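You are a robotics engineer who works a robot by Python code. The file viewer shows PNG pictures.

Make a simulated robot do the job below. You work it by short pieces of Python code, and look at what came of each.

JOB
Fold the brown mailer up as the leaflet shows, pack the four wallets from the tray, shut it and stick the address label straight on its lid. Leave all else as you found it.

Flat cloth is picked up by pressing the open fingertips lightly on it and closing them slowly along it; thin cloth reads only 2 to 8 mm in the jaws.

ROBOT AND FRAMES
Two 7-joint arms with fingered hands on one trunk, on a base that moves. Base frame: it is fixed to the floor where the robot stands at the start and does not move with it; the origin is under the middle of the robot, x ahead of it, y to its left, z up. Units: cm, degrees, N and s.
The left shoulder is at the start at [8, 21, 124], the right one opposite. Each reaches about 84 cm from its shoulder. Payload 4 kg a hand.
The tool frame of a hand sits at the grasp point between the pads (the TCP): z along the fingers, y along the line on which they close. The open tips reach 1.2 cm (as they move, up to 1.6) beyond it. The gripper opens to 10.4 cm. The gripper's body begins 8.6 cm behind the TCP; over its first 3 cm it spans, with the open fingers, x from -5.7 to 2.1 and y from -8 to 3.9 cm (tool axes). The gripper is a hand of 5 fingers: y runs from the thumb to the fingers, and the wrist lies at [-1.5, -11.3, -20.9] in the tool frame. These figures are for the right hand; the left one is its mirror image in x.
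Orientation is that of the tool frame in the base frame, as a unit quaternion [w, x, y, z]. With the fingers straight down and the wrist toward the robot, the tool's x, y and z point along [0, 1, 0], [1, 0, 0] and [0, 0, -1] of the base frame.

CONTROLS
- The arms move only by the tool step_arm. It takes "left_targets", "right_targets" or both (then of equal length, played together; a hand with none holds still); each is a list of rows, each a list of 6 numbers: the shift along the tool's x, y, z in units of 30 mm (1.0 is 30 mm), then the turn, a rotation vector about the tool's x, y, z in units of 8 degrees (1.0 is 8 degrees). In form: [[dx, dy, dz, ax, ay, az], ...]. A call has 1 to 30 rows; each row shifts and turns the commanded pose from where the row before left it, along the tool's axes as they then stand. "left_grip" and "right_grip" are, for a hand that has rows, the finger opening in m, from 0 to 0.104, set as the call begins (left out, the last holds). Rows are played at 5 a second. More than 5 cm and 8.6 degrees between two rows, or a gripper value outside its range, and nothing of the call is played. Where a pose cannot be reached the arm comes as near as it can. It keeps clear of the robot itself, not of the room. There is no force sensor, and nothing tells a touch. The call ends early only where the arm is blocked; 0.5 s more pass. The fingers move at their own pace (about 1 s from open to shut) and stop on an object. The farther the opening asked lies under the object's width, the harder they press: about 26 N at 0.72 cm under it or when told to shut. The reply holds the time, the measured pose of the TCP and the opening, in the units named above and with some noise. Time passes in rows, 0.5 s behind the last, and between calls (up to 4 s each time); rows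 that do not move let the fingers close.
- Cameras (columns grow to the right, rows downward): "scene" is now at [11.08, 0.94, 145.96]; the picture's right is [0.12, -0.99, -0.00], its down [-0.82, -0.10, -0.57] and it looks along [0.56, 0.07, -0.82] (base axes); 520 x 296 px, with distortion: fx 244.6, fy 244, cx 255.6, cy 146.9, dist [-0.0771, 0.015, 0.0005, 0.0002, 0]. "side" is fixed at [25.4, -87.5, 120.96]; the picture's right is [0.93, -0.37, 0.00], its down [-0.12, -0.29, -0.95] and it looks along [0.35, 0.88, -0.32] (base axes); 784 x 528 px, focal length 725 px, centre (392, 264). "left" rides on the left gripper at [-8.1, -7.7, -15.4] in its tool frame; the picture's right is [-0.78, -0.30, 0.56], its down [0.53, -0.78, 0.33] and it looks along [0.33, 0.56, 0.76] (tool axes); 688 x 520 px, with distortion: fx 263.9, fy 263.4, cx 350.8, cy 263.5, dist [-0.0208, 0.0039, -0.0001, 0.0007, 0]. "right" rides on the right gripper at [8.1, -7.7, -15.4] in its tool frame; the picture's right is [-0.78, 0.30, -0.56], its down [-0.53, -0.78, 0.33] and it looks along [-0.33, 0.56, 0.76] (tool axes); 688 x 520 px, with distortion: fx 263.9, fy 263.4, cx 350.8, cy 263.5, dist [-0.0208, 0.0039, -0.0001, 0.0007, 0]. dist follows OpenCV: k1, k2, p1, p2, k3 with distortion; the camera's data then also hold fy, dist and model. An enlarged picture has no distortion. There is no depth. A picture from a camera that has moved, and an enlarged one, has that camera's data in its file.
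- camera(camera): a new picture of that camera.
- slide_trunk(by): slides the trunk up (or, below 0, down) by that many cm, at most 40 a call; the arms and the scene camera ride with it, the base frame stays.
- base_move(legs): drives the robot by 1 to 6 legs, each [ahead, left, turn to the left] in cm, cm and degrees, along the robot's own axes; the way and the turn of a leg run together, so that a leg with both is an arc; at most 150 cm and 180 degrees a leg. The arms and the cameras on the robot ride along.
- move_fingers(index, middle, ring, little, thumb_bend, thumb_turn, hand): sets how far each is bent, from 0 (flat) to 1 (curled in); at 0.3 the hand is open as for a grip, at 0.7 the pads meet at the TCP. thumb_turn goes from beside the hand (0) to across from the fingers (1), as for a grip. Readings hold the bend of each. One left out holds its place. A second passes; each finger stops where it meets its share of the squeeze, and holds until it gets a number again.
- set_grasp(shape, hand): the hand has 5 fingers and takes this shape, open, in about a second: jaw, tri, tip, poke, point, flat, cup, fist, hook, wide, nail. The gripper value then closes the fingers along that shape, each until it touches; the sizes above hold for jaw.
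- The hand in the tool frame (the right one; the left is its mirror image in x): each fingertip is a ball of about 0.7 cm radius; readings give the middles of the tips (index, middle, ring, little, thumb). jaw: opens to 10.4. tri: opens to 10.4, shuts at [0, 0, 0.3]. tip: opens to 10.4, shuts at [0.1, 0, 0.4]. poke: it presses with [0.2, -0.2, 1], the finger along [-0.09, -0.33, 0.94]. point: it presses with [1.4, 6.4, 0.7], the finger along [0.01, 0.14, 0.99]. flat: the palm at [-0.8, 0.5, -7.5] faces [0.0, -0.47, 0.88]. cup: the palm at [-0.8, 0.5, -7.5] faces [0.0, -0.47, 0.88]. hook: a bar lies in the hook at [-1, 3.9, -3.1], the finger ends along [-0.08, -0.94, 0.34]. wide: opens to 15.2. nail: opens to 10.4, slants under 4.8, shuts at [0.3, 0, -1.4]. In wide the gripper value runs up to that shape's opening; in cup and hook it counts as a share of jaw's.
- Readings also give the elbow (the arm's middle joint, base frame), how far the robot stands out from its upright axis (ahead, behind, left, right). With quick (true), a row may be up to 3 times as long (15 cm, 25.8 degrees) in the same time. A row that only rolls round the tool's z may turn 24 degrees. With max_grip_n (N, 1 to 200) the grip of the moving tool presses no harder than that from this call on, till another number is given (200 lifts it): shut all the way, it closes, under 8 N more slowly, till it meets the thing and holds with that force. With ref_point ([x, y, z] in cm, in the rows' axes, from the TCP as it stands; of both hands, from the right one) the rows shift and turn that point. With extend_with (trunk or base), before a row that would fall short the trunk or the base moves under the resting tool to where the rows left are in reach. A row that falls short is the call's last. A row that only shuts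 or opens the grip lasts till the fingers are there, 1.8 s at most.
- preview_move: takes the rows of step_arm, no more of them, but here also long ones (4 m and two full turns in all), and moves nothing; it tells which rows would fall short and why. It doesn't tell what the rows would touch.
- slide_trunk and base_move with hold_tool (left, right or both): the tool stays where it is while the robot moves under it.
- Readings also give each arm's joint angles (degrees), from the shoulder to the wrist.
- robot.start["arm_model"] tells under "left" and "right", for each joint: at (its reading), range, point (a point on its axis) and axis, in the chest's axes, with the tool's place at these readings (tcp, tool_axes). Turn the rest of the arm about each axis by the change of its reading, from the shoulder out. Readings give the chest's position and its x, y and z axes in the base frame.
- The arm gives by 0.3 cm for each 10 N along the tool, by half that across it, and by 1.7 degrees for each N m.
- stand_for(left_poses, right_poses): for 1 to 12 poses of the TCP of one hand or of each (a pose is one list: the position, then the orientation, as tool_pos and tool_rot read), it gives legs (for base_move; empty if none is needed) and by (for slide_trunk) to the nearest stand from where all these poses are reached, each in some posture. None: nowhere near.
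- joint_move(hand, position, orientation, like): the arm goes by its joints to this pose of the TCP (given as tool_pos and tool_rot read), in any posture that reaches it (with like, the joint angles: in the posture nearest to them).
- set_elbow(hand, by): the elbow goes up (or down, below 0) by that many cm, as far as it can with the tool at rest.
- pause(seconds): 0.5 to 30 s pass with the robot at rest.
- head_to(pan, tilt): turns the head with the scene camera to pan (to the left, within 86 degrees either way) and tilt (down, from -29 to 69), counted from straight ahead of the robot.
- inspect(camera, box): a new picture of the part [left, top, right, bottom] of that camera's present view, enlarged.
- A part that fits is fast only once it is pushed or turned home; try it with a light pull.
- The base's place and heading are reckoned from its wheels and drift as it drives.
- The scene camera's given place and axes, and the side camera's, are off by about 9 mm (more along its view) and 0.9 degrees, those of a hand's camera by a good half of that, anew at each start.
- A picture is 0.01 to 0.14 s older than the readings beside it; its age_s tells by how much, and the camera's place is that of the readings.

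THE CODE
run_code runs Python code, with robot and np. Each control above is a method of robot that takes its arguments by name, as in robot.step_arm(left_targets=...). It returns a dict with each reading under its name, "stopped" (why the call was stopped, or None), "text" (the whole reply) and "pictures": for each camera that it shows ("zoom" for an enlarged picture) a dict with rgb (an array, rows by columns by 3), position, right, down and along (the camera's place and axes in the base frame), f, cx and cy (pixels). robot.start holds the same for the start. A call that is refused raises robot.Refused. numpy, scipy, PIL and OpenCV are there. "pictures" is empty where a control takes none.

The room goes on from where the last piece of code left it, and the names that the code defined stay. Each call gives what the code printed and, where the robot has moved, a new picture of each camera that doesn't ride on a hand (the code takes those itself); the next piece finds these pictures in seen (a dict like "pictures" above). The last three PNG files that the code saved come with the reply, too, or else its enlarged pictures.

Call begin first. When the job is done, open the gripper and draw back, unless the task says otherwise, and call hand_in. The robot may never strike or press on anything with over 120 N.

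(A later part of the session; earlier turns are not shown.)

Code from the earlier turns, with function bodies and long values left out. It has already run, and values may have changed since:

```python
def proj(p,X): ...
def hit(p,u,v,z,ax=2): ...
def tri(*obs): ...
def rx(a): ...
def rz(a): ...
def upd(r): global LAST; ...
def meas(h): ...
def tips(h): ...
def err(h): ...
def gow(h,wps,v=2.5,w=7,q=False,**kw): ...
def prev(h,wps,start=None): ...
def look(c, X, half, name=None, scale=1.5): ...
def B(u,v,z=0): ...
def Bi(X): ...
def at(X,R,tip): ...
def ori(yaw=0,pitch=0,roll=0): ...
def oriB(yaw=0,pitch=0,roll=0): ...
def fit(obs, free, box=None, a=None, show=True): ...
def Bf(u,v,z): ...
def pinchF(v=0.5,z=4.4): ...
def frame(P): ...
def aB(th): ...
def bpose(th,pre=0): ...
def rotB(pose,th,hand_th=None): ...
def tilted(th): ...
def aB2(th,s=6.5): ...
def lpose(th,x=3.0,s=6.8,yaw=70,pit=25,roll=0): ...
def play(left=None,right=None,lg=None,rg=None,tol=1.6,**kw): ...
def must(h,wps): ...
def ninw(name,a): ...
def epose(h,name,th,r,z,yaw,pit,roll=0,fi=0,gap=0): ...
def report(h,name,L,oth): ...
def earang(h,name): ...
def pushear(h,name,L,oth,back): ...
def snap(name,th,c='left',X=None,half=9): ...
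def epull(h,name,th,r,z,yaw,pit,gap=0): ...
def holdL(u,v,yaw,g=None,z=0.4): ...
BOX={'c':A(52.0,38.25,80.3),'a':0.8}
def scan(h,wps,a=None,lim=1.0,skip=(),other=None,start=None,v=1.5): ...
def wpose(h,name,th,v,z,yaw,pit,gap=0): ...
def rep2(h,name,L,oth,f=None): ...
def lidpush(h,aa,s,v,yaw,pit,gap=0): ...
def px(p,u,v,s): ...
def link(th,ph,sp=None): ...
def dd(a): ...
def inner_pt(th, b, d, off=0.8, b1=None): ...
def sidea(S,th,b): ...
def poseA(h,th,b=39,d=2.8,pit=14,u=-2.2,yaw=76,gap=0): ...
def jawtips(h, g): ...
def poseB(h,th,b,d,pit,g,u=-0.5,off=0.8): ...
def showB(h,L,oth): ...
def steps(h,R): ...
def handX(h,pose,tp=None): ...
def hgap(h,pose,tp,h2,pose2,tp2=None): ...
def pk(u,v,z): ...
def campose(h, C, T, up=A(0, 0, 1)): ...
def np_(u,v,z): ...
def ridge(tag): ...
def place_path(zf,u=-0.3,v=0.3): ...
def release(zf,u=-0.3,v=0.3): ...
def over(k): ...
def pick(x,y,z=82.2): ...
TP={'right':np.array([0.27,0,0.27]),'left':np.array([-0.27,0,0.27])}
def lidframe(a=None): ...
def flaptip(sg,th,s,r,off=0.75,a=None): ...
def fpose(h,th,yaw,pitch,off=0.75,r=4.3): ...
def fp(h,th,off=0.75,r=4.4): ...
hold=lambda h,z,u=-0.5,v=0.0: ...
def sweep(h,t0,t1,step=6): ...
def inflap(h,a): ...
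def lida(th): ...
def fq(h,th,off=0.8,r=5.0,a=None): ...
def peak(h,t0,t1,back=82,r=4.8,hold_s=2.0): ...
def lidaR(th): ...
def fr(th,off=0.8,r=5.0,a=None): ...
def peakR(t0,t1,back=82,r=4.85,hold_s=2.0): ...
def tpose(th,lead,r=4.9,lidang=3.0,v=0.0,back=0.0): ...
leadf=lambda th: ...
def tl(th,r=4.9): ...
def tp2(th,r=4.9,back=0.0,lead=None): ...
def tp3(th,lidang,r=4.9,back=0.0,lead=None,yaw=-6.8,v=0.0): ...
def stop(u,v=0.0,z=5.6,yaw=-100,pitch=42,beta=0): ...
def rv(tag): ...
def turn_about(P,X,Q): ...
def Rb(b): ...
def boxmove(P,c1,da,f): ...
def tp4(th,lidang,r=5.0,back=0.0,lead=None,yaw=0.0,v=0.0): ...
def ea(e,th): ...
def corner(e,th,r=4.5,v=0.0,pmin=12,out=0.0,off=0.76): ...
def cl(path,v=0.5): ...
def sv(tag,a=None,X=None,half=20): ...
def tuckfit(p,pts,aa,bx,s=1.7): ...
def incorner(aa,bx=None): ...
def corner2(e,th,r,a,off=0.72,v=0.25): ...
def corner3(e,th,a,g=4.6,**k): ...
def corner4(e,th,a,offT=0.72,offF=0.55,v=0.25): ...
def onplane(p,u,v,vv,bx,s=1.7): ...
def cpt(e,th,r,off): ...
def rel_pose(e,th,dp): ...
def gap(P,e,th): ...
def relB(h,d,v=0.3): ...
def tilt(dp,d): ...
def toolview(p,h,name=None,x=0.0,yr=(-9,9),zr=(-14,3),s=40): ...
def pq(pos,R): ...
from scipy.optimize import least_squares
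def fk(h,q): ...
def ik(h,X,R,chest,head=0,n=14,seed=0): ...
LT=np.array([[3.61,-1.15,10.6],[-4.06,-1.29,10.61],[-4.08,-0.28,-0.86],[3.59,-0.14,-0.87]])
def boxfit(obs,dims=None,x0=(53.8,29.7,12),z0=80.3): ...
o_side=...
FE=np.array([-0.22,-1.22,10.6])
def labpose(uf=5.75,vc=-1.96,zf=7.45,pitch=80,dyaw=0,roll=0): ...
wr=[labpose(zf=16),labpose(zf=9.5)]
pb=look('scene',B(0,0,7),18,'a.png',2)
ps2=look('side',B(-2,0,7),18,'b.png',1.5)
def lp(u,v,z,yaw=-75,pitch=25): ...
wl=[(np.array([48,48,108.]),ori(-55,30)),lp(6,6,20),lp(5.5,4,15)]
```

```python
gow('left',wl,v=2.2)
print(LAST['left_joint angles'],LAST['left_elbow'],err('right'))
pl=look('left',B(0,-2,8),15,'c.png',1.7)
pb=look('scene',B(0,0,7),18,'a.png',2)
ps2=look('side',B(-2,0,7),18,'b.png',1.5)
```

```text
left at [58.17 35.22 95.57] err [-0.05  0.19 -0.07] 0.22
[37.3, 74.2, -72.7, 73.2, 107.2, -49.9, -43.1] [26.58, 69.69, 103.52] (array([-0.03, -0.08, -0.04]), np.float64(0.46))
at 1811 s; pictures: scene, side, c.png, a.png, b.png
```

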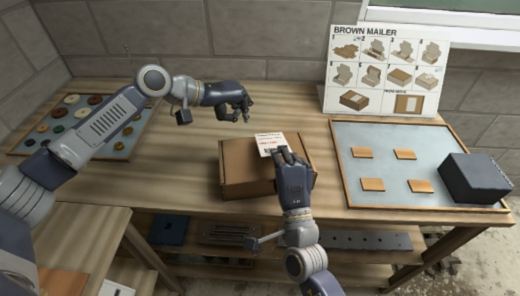

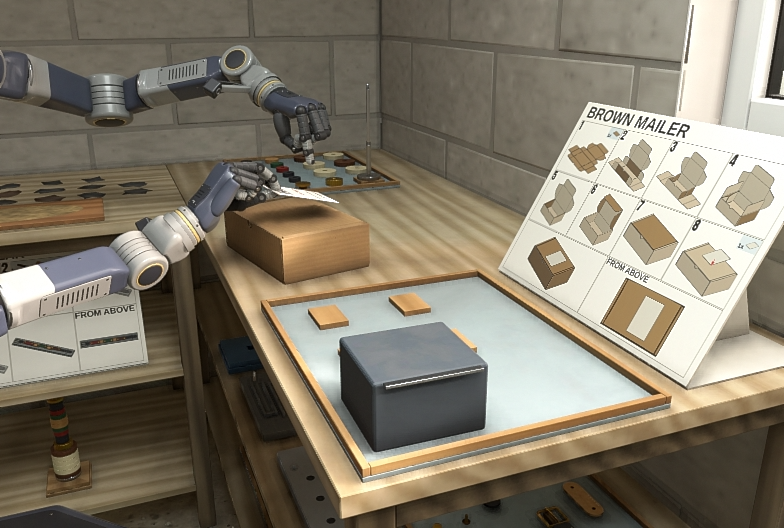

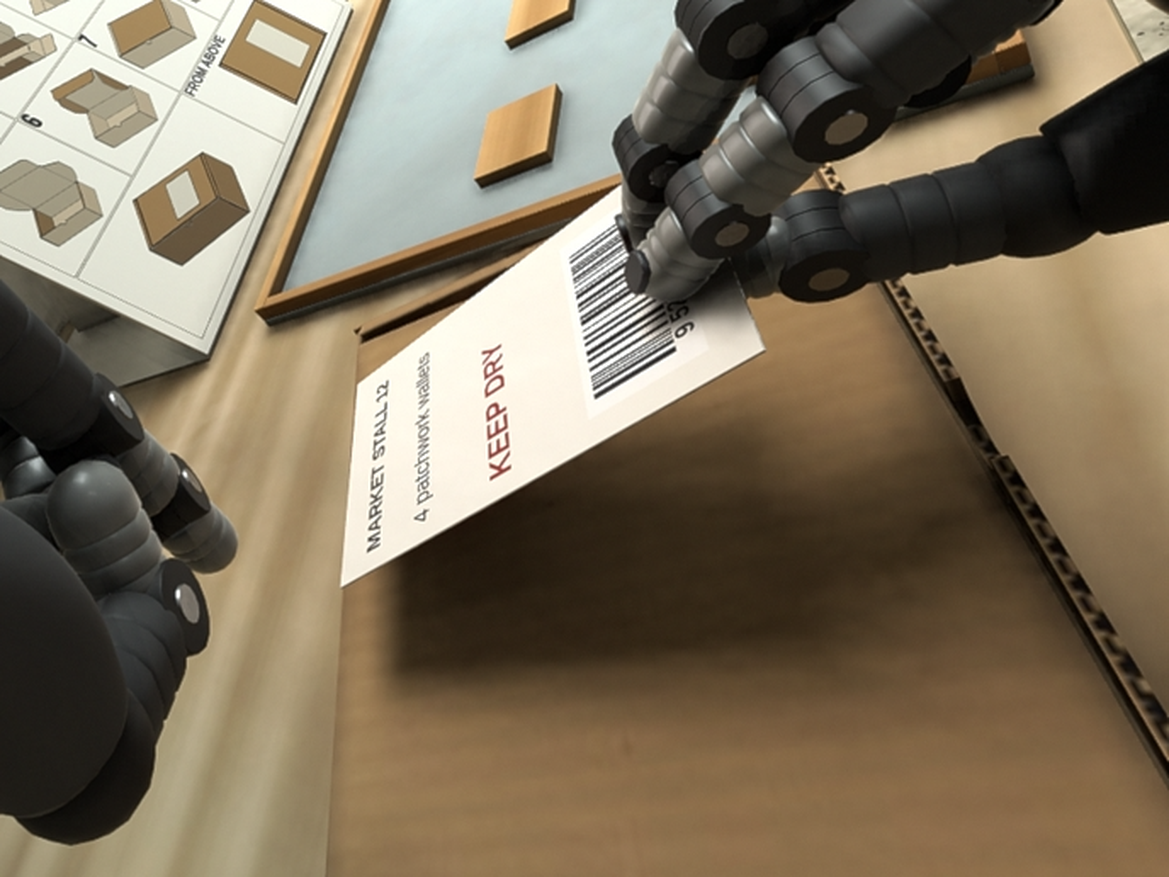

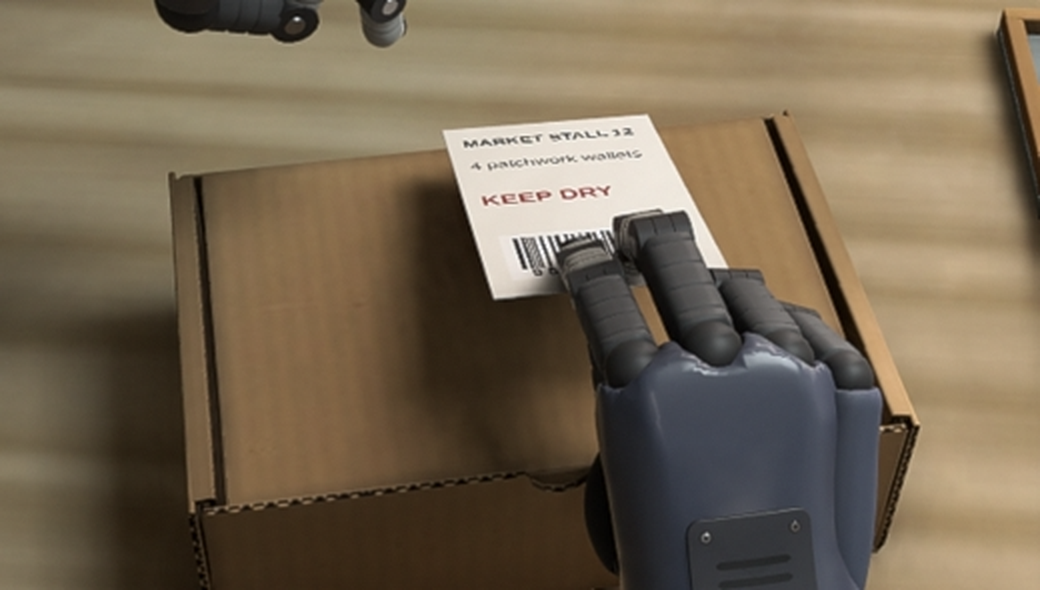

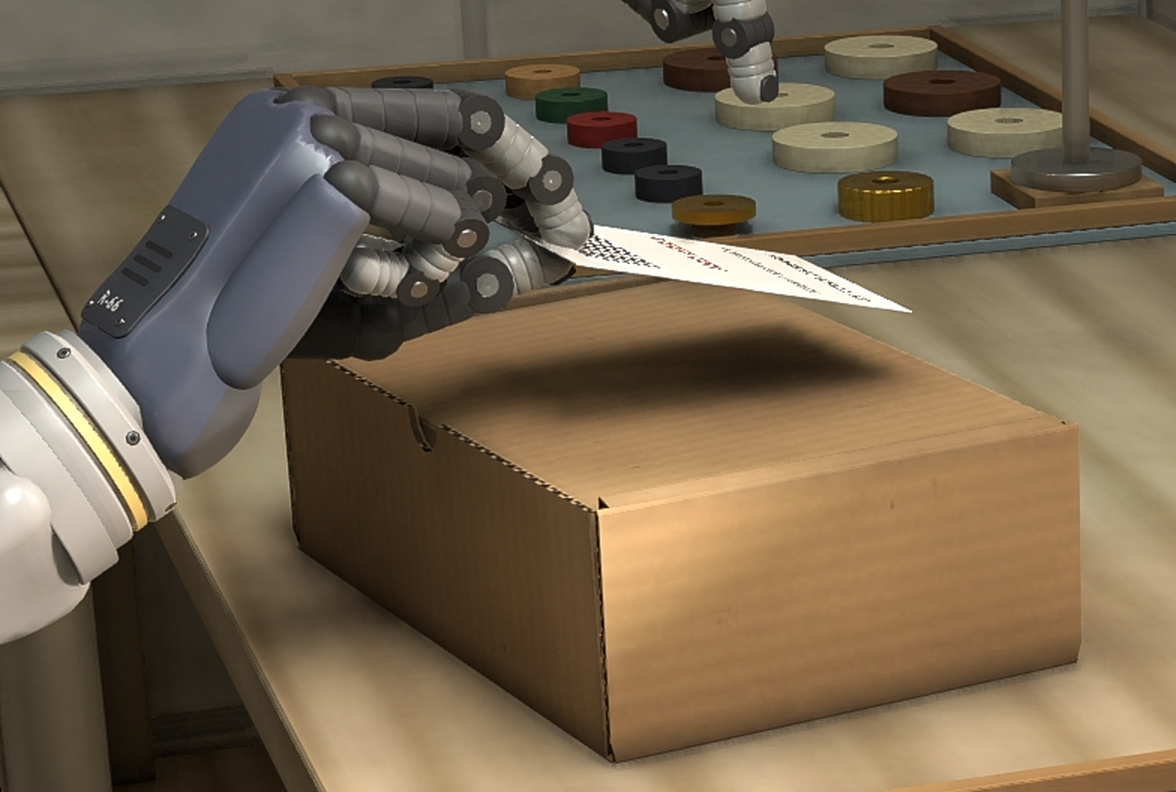

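```python
DM=(7.76,11.88,7.46)
o_sc=[(pb,2,k,u,v) for k,u,v in [((1,1,1),170,173),((1,-1,1),788,111),((-1,1,1),188,513),((-1,-1,1),921,424)]]
fs,e=boxfit(o_sc,dims=DM); print(fs,e, boxfit(o_sc))
def tobox(p,fx):
    q=dict(p); Q_=rz(-fx[2]); c=np.array([fx[0],fx[1],80.3])
    q['position']=Q_@(np.array(p['position'])-c)
    for k in('right','down','along'): q[k]=Q_@np.array(p[k])
    return q
SF=(53.94,29.83,11.83)
qs=tobox(pb,fs); qd=tobox(ps2,SF); ql=tobox(pl,fs)
print('FR sc+side',tri(px(qs,649,114,2),px(qd,913,312,1.5)))
print('FL sc+side',tri(px(qs,443,129,2),px(qd,810,262,1.5)))
print('FR sc+L',tri(px(qs,649,114,2),px(ql,358,383,1.7)))
print('FL sc+L',tri(px(qs,443,129,2),px(ql,342,586,1.7)))
print('NL sc+L',tri(px(qs,494,300,2),px(ql,765,351,1.7)))
print('box corner sc+L',tri(px(qs,788,111,2),px(ql,355,331,1.7)))
print('hinge L',hit(ql,326/1.7,877/1.7,7.45),hit(ql,341/1.7,600/1.7,7.45),'front',hit(ql,1169/1.7,745/1.7,7.3),hit(ql,895/1.7,285/1.7,7.3))
pos,R=meas('right'); print('model',[(rz(-fs[2])@(pos+R@t-np.array([fs[0],fs[1],80.3]))).round(2) for t in LT])
```

```text
[53.36 29.73 11.9 ] 0.12 (array([10.24, 29.57, 12.  , -0.  , -0.  , 55.12]), np.float64(0.0))
FR sc+side (array([ 5.79, -5.73,  9.86]), [0.02, 0.02])
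FL sc+side (array([6.27, 1.83, 9.77]), [0.03, 0.03])
FR sc+L (array([ 6.13, -5.83,  9.56]), [0.01, 0.01])
FL sc+L (array([6.21, 1.85, 9.73]), [0.04, 0.04])
NL sc+L (array([-4.96,  1.86, 12.78]), [0.02, 0.02])
box corner sc+L (array([  8.19, -12.04,   7.02]), [0.01, 0.01])
hinge L [7.74 8.03 7.45] [7.77 0.54 7.45] front [-7.55  7.14  7.3 ] [-7.59 -4.1   7.3 ]
model [array([5.79, 1.88, 9.61]), array([ 5.79, -5.79,  9.47]), array([-5.32, -5.84, 12.48]), array([-5.33,  1.83, 12.61])]
at 1811 s; pictures: none, as the robot has not moved
```

```python
wr=[labpose(zf=7.55,roll=-2)]
print(prev('right',wr)[:60])
gow('right',wr,v=0.3,w=1)
print(LAST['right_joint angles'])
pl=look('left',B(0,-2,8),15,'c.png',1.7)
pb=look('scene',B(0,0,7),18,'a.png',2)
ps2=look('side',B(-1,-2,8),11,'b.png',1.5)
```

```text
every row is in reach
right fingertips at the last pose, as 
right at [49.29 27.19 90.92] err [-0.1  -0.09 -0.06] 0.51
[-11.5, -5.4, -15.5, 93.5, -156.7, -32.1, 150.0]
at 1813 s; pictures: scene, side, c.png, a.png, b.png
```

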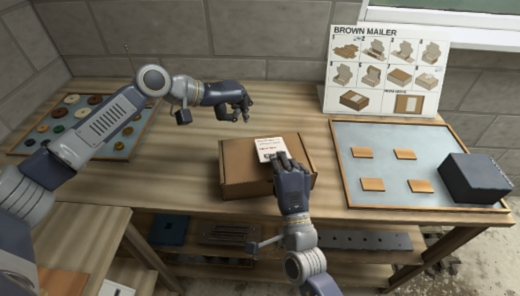

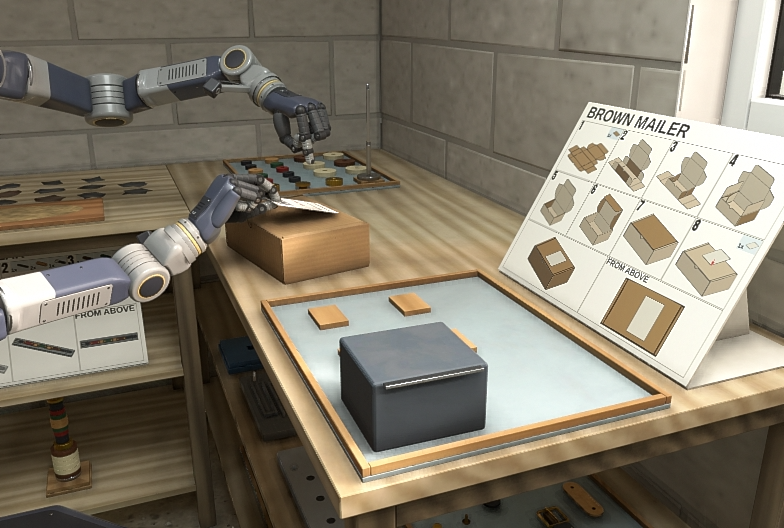

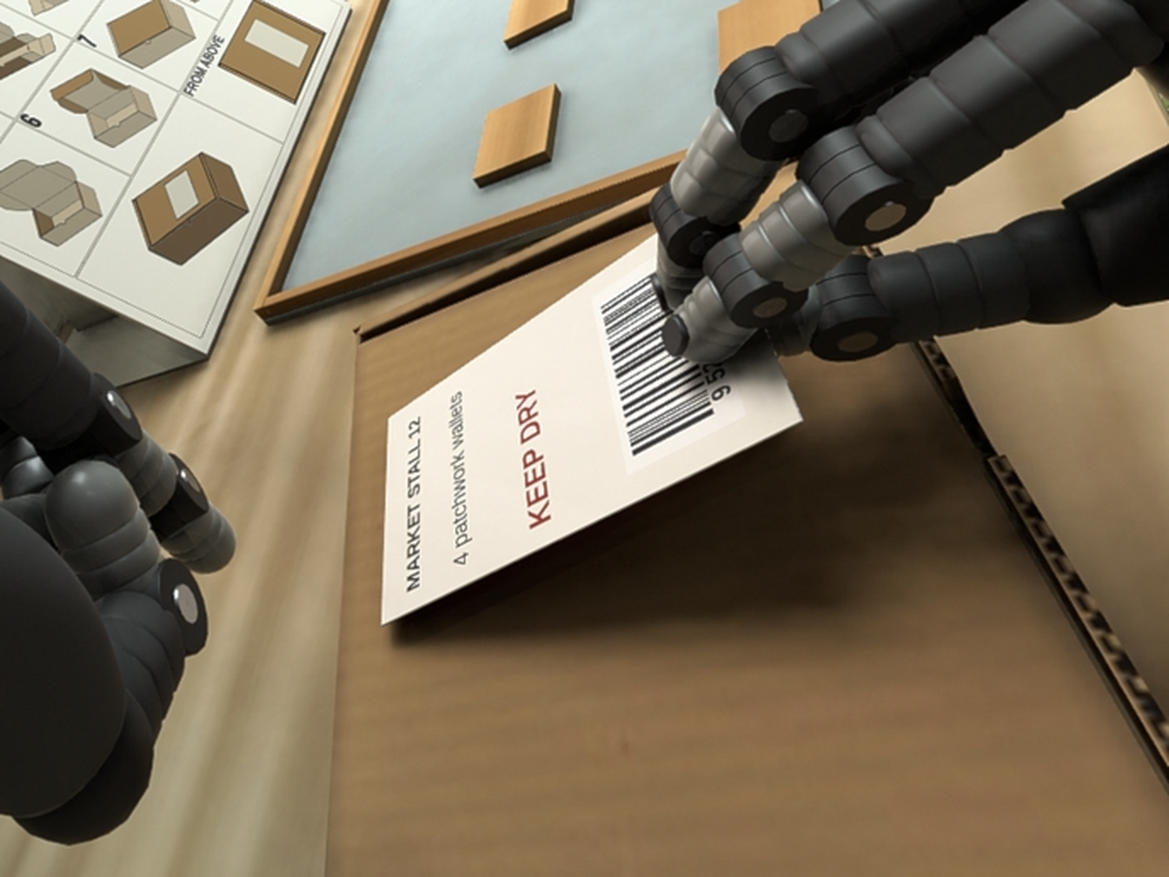

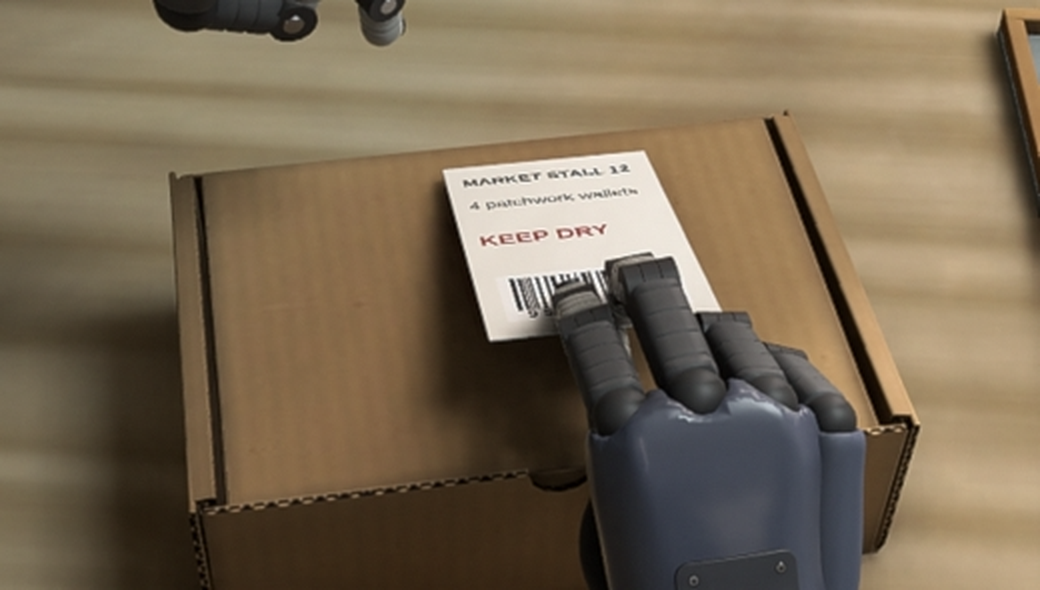

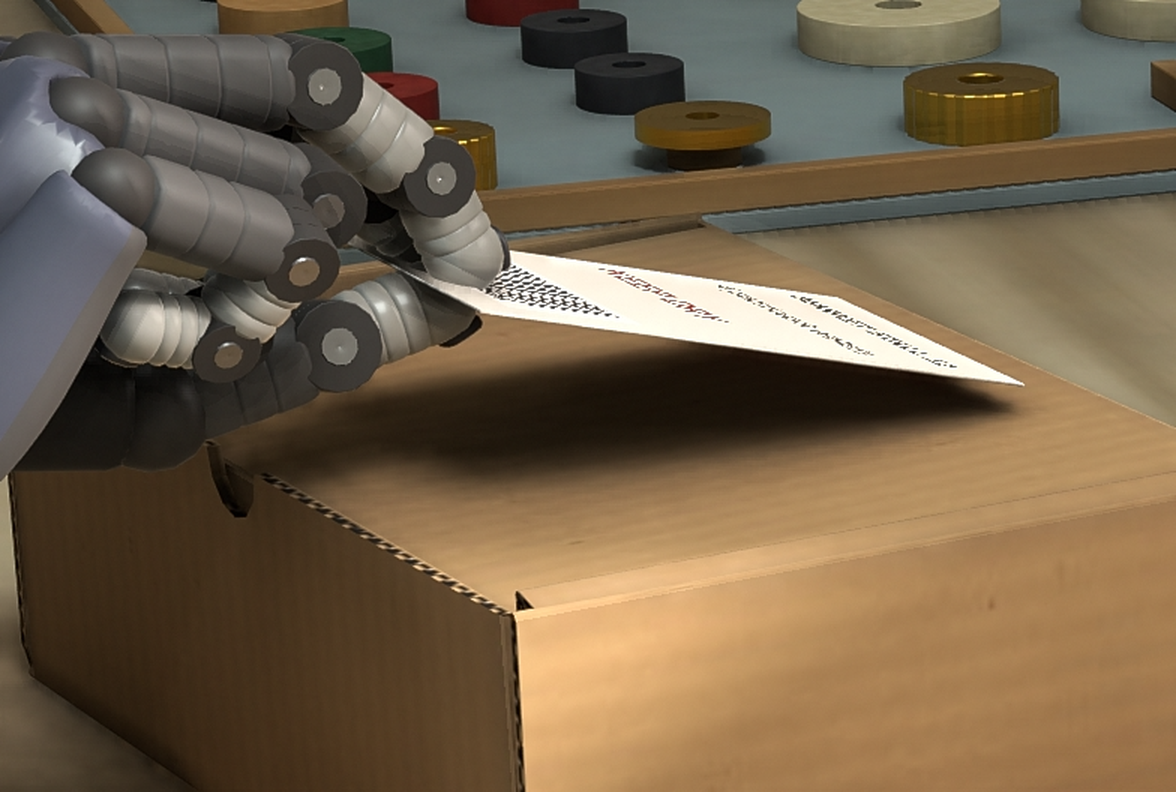

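```python
qs=tobox(pb,fs); qd=tobox(ps2,SF); ql=tobox(pl,fs)
print('FR sc+side',tri(px(qs,644,151,2),px(qd,1025,385,1.5)))
print('FL sc+side',tri(px(qs,443,169,2),px(qd,838,298,1.5)))
print('FR sc+L',tri(px(qs,644,151,2),px(ql,389,417,1.7)))
print('FL sc+L',tri(px(qs,443,169,2),px(ql,381,625,1.7)))
print('NL sc+L',tri(px(qs,489,342,2),px(ql,803,421,1.7)))
print('FR L+side',tri(px(qd,1025,385,1.5),px(ql,389,417,1.7)))
print('FL L+side',tri(px(qd,838,298,1.5),px(ql,381,625,1.7)))
for z in (7.9,):
    print(hit(ql,389/1.7,417/1.7,z),hit(ql,381/1.7,625/1.7,z),hit(qs,644/2,151/2,z),hit(qs,443/2,169/2,z))
print([Bi(t) for t in tips('right')[[0,1,4]]])
```

```text
FR sc+side (array([ 5.76, -5.67,  8.03]), [0.02, 0.02])
FL sc+side (array([5.84, 1.9 , 8.08]), [0.04, 0.04])
FR sc+L (array([ 6.07, -5.76,  7.74]), [0.01, 0.01])
FL sc+L (array([6.29, 1.85, 7.65]), [0.03, 0.03])
NL sc+L (array([-4.97,  2.  , 10.8 ]), [0.03, 0.03])
FR L+side (array([ 5.88, -5.47,  7.97]), [0.03, 0.03])
FL L+side (array([5.98, 2.16, 8.  ]), [0.04, 0.04])
[ 5.95 -5.55  7.9 ] [6.08 2.07 7.9 ] [ 5.9  -5.73  7.9 ] [6.04 1.85 7.9 ]
[array([-4.1 , -0.84, 10.92]), array([-4.08, -2.57, 10.87]), array([-4.45, -1.74,  9.89])]
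at 1813 s; pictures: none, as the robot has not moved
```

```python
KW=dict(roll=-2.2,dyaw=0.7,pitch=78.5,vc=-1.98)
wr=[labpose(uf=5.68,zf=7.45,**KW),labpose(uf=5.68,zf=6.98,**KW)]
print(prev('right',wr)[:60])
gow('right',wr[:1],v=0.15,w=0.5)
gow('right',wr[1:],v=0.12,w=0.5)
gow('left',[lp(5.3,-1.9,11.0)],v=1.0)
print(LAST['right_joint angles'])
pl=look('left',B(2,-2,8),11,'c.png',1.7)
pb=look('scene',B(0,0,7),18,'a.png',2)
ps2=look('side',B(-1,-2,8),11,'b.png',1.5)
print(Bi(tips('left')[0]))
```

```text
every row is in reach
right fingertips at the last pose, as 
right at [49.46 27.02 91.12] err [ 0.03 -0.14 -0.03] 0.33
right at [49.35 27.21 90.53] err [-0.08  0.05 -0.15] 0.33
left at [59.35 29.33 91.58] err [ 0.14  0.12 -0.06] 0.31
[-11.5, -6.0, -15.0, 94.1, -156.9, -30.1, 150.3]
[ 5.55 -1.9  10.94]
at 1818 s; pictures: scene, side, c.png, a.png, b.png
```

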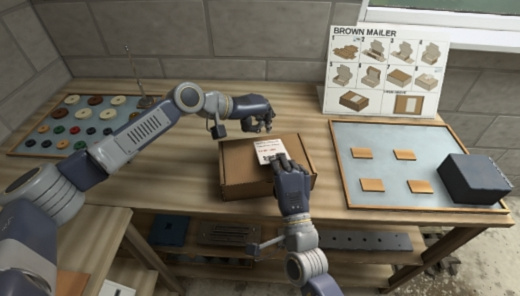

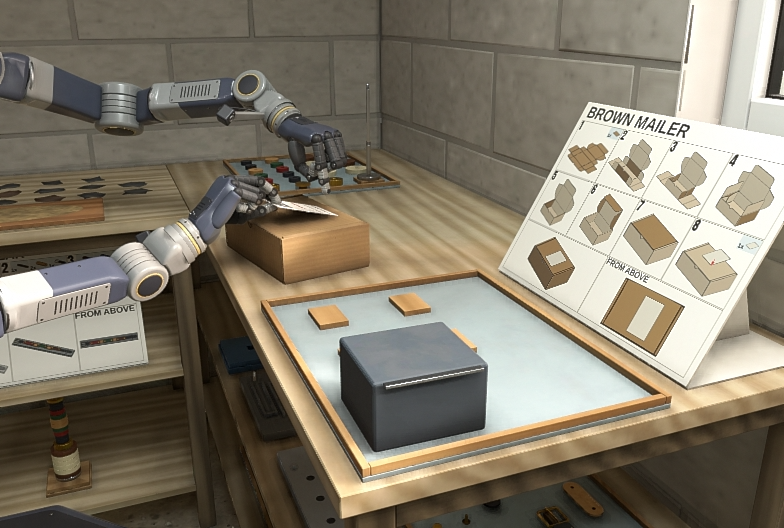

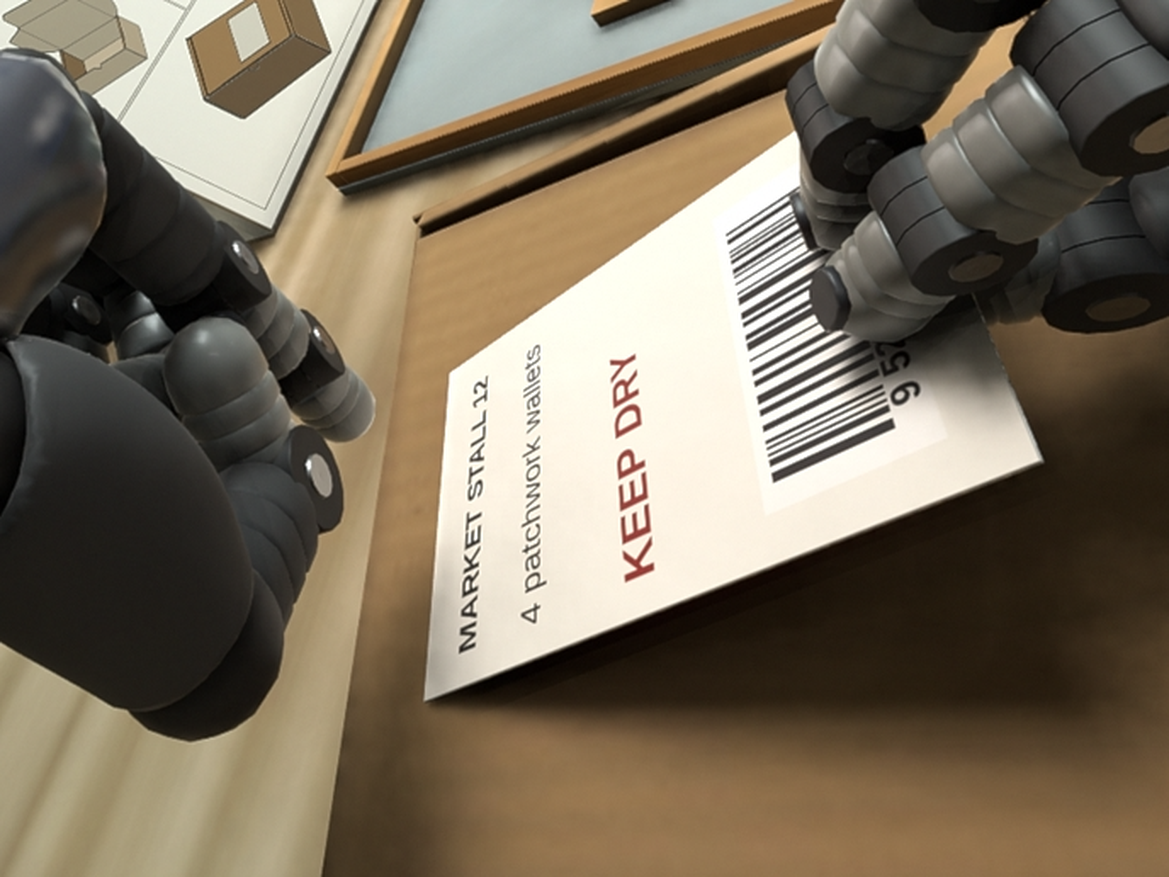

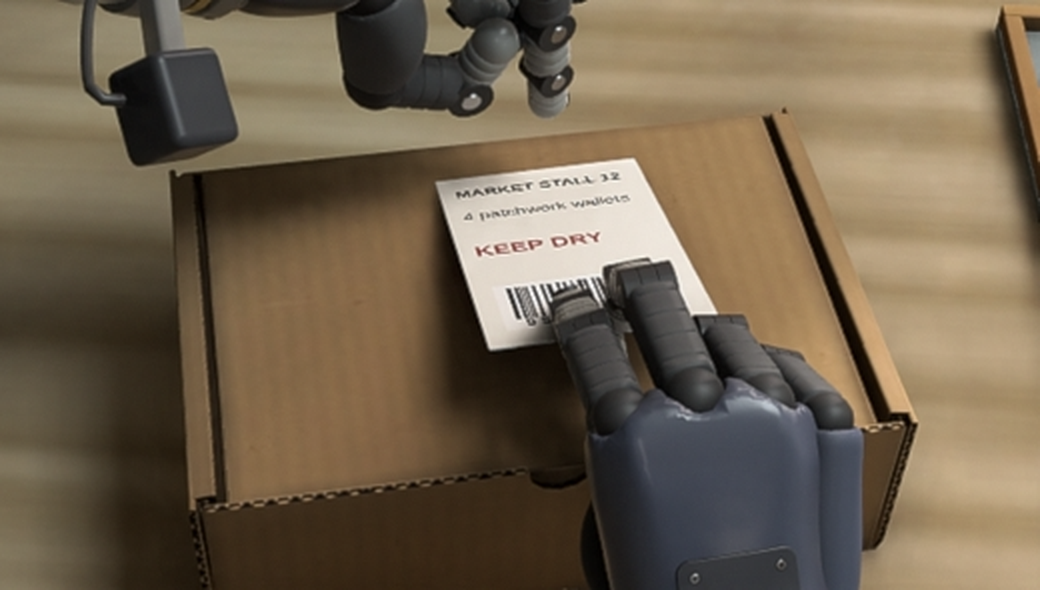

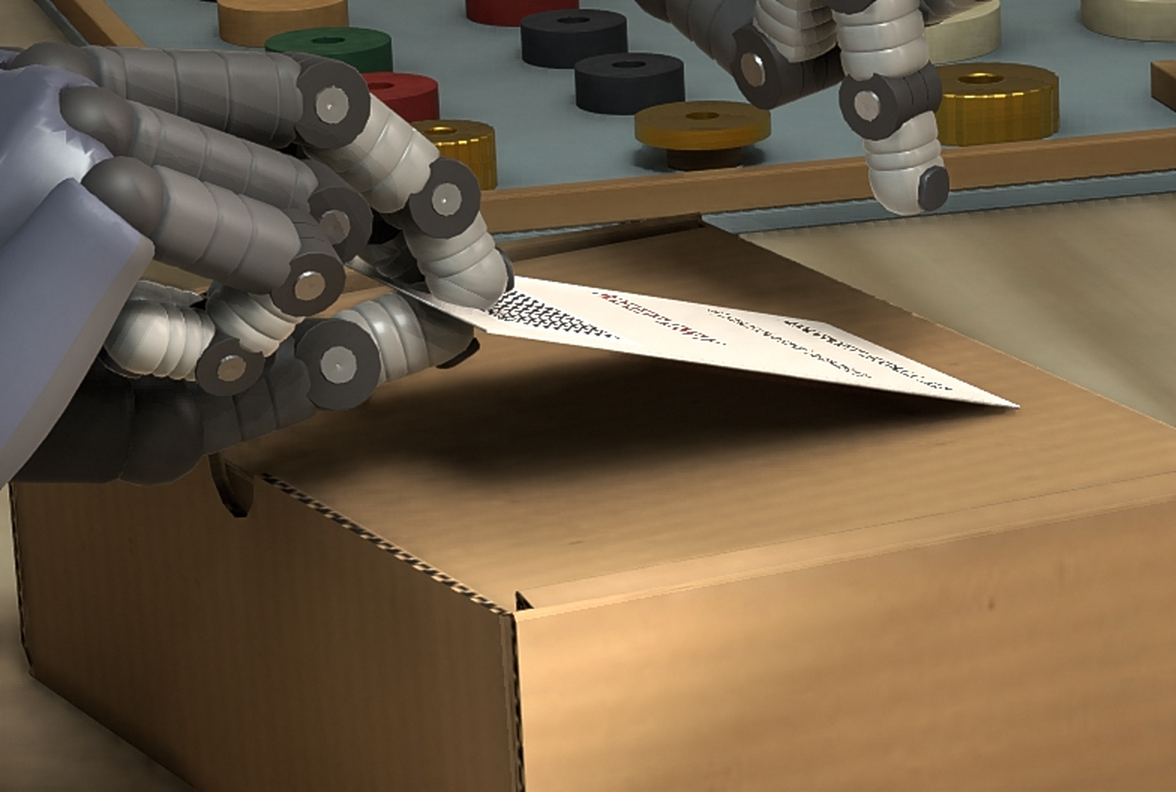

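```python
o_sc=[(pb,2,k,u,v) for k,u,v in [((1,1,1),170,171),((1,-1,1),786,108),((-1,1,1),188,510),((-1,-1,1),918,421)]]
fs,e=boxfit(o_sc,dims=DM); print(fs,e)
qs=tobox(pb,fs); qd=tobox(ps2,SF); ql=tobox(pl,fs)
print('FR sc+side',tri(px(qs,635,158,2),px(qd,1020,407,1.5)))
print('FL sc+side',tri(px(qs,435,181,2),px(qd,832,320,1.5)))
print('L view',hit(ql,449/1.7,372/1.7,7.45),hit(ql,425/1.7,701/1.7,7.45),'hinge',hit(ql,323/1.7,877/1.7,7.48),hit(ql,415/1.7,250/1.7,7.48),'corner',hit(ql,414/1.7,216/1.7,7.46))
print('finger sc+side',tri(px(qs,548,97,2),px(qd,903,180,1.5)), Bi(tips('left')[0]))
print('finger sc+L',tri(px(qs,548,97,2),px(ql,343,410,1.7)))
```

```text
[53.37 29.76 11.94] 0.11
FR sc+side (array([ 5.77, -5.44,  7.54]), [0.02, 0.02])
FL sc+side (array([5.77, 2.17, 7.53]), [0.04, 0.04])
L view [ 5.89 -5.29  7.45] [5.71 2.34 7.45] hinge [7.56 5.13 7.48] [  7.48 -10.12   7.48] corner [  7.72 -11.64   7.46]
finger sc+side (array([ 5.4 , -1.89, 11.34]), [0.1, 0.1]) [ 5.55 -1.9  10.94]
finger sc+L (array([ 5.87, -2.  , 10.9 ]), [0.1, 0.1])
at 1818 s; pictures: none, as the robot has not moved
```

```python
gow('right',[labpose(uf=5.68,zf=7.35,**KW)],v=0.1,w=0.5)
KW=dict(roll=-2.2,dyaw=0.0,pitch=78.5,vc=-2.2)
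gow('right',[labpose(uf=5.68,zf=7.35,**KW)],v=0.1,w=0.3)
gow('right',[labpose(uf=5.68,zf=6.95,**KW)],v=0.1,w=0.3)
gow('left',[lp(5.0,-2.0,9.0)],v=0.5)
pl=look('left',B(2,-2,8),11,'c.png',1.7)
pb=look('scene',B(0,0,7),18,'a.png',2)
ps2=look('side',B(-1,-2,8),11,'b.png',1.5)
print(Bi(tips('left')[0]))
```

```text
right at [49.28 27.11 90.92] err [-0.15 -0.05 -0.13] 0.33
right at [49.35 27.16 90.99] err [-0.1   0.09 -0.06] 0.12
right at [49.4  27.1  90.57] err [-0.05  0.03 -0.08] 0.07
left at [59.03 29.24 89.66] err [0.09 0.19 0.02] 0.31
[ 5.22 -1.93  9.02]
at 1822 s; pictures: scene, side, c.png, a.png, b.png
```

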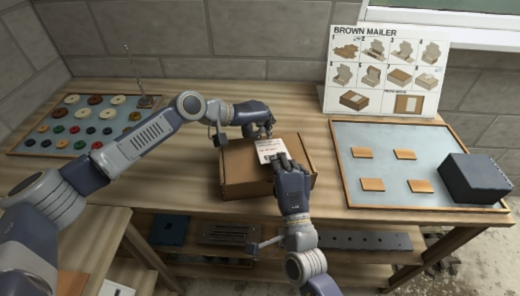

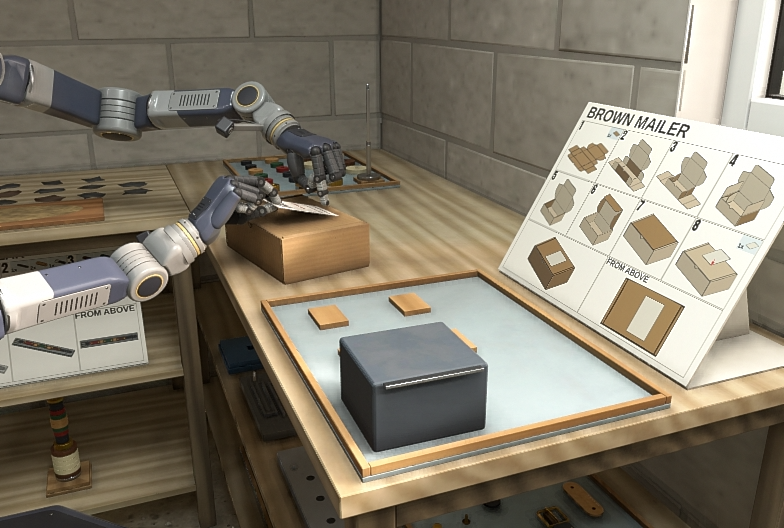

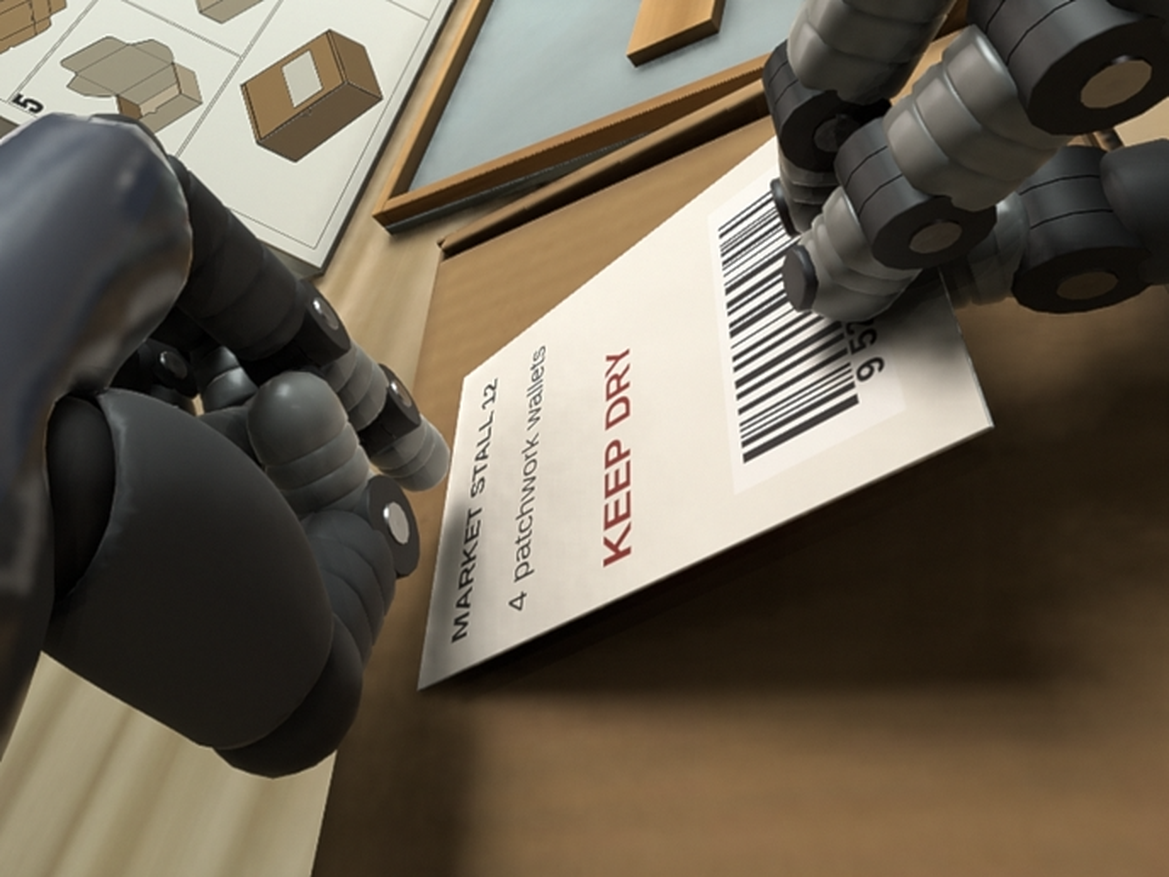

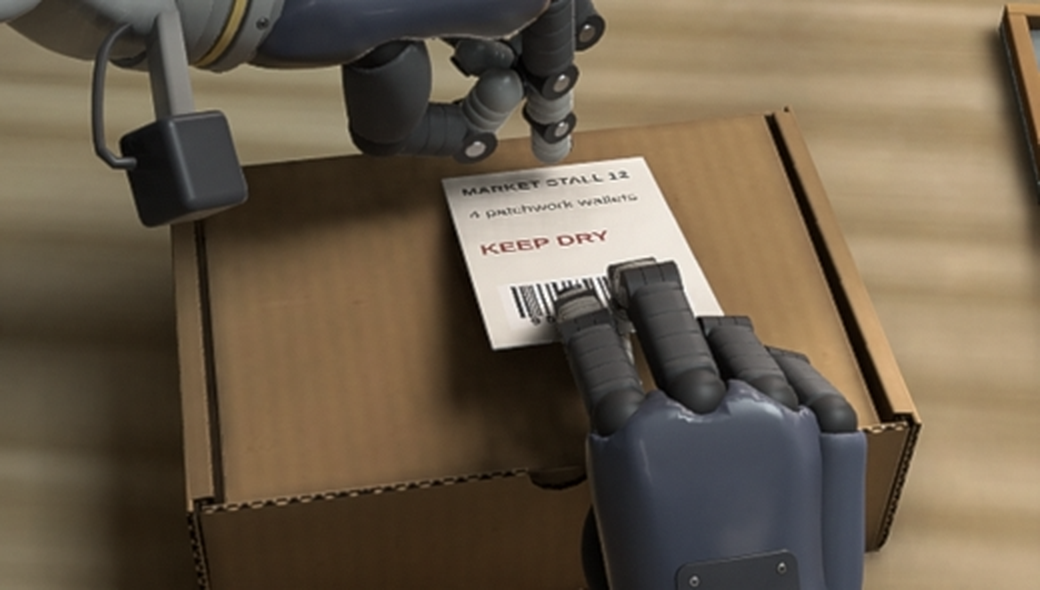

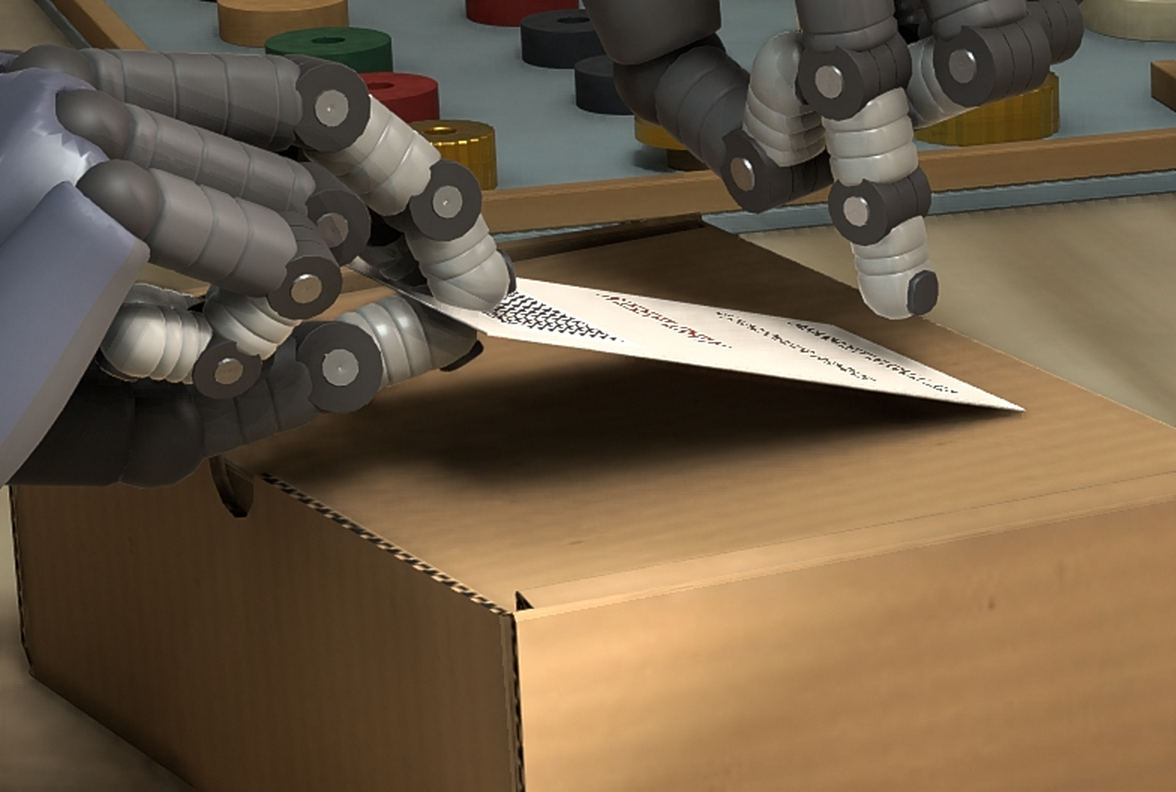

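```python
qs=tobox(pb,fs); qd=tobox(ps2,SF); ql=tobox(pl,fs)
print('box corners',hit(qs,788/2,108/2,7.46),hit(qs,921/2,421/2,7.46),hit(qs,188/2,510/2,7.46))
print('FR sc+side',tri(px(qs,642,156,2),px(qd,1026,410,1.5)))
print('FL sc+side',tri(px(qs,442,179,2),px(qd,836,324,1.5)))
print('NL sc+L',tri(px(qs,494,349,2),px(ql,994,427,1.7)),'FL',tri(px(qs,442,179,2),px(ql,418,689,1.7)))
print('L view',hit(ql,464/1.7,377/1.7,7.45),hit(ql,418/1.7,689/1.7,7.45),'hinge',hit(ql,312/1.7,877/1.7,7.48),hit(ql,437/1.7,270/1.7,7.48))
print('finger sc+side',tri(px(qs,552,143,2),px(qd,894,285,1.5)), Bi(tips('left')[0]))
```

```text
box corners [  7.67 -11.86   7.46] [ -7.7  -12.     7.46] [-7.69 11.89  7.46]
FR sc+side (array([ 5.78, -5.67,  7.55]), [0.04, 0.04])
FL sc+side (array([5.73, 1.89, 7.54]), [0.0, 0.0])
NL sc+L (array([-5.04,  1.81, 10.35]), [0.06, 0.06]) FL (array([6.41, 1.8 , 6.86]), [0.0, 0.0])
L view [ 5.95 -5.52  7.45] [5.86 2.13 7.45] hinge [7.62 5.2  7.48] [  7.62 -10.17   7.48]
finger sc+side (array([ 5.04, -2.03,  9.35]), [0.09, 0.09]) [ 5.22 -1.93  9.02]
at 1822 s; pictures: none, as the robot has not moved
```

```python
gow('left',[lp(5.2,-1.95,8.2)],v=0.2)
gow('left',[lp(5.2,-1.95,7.85)],v=0.08)
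pl=look('left',B(2,-2,8),11,'c.png',1.7)
pb=look('scene',B(0,0,7),18,'a.png',2)
ps2=look('side',B(-1,-2,8),11,'b.png',1.5)
print(Bi(tips('left')[0]),LAST['left_fingertips'][0])
```

```text
left at [59.05 29.36 88.72] err [-0.08  0.22 -0.12] 0.31
left at [59.26 29.43 88.46] err [ 0.13  0.29 -0.03] 0.22
[ 5.48 -1.79  7.82] [-0.21, 0.11, 0.31]
at 1825 s; pictures: scene, side, c.png, a.png, b.png
```

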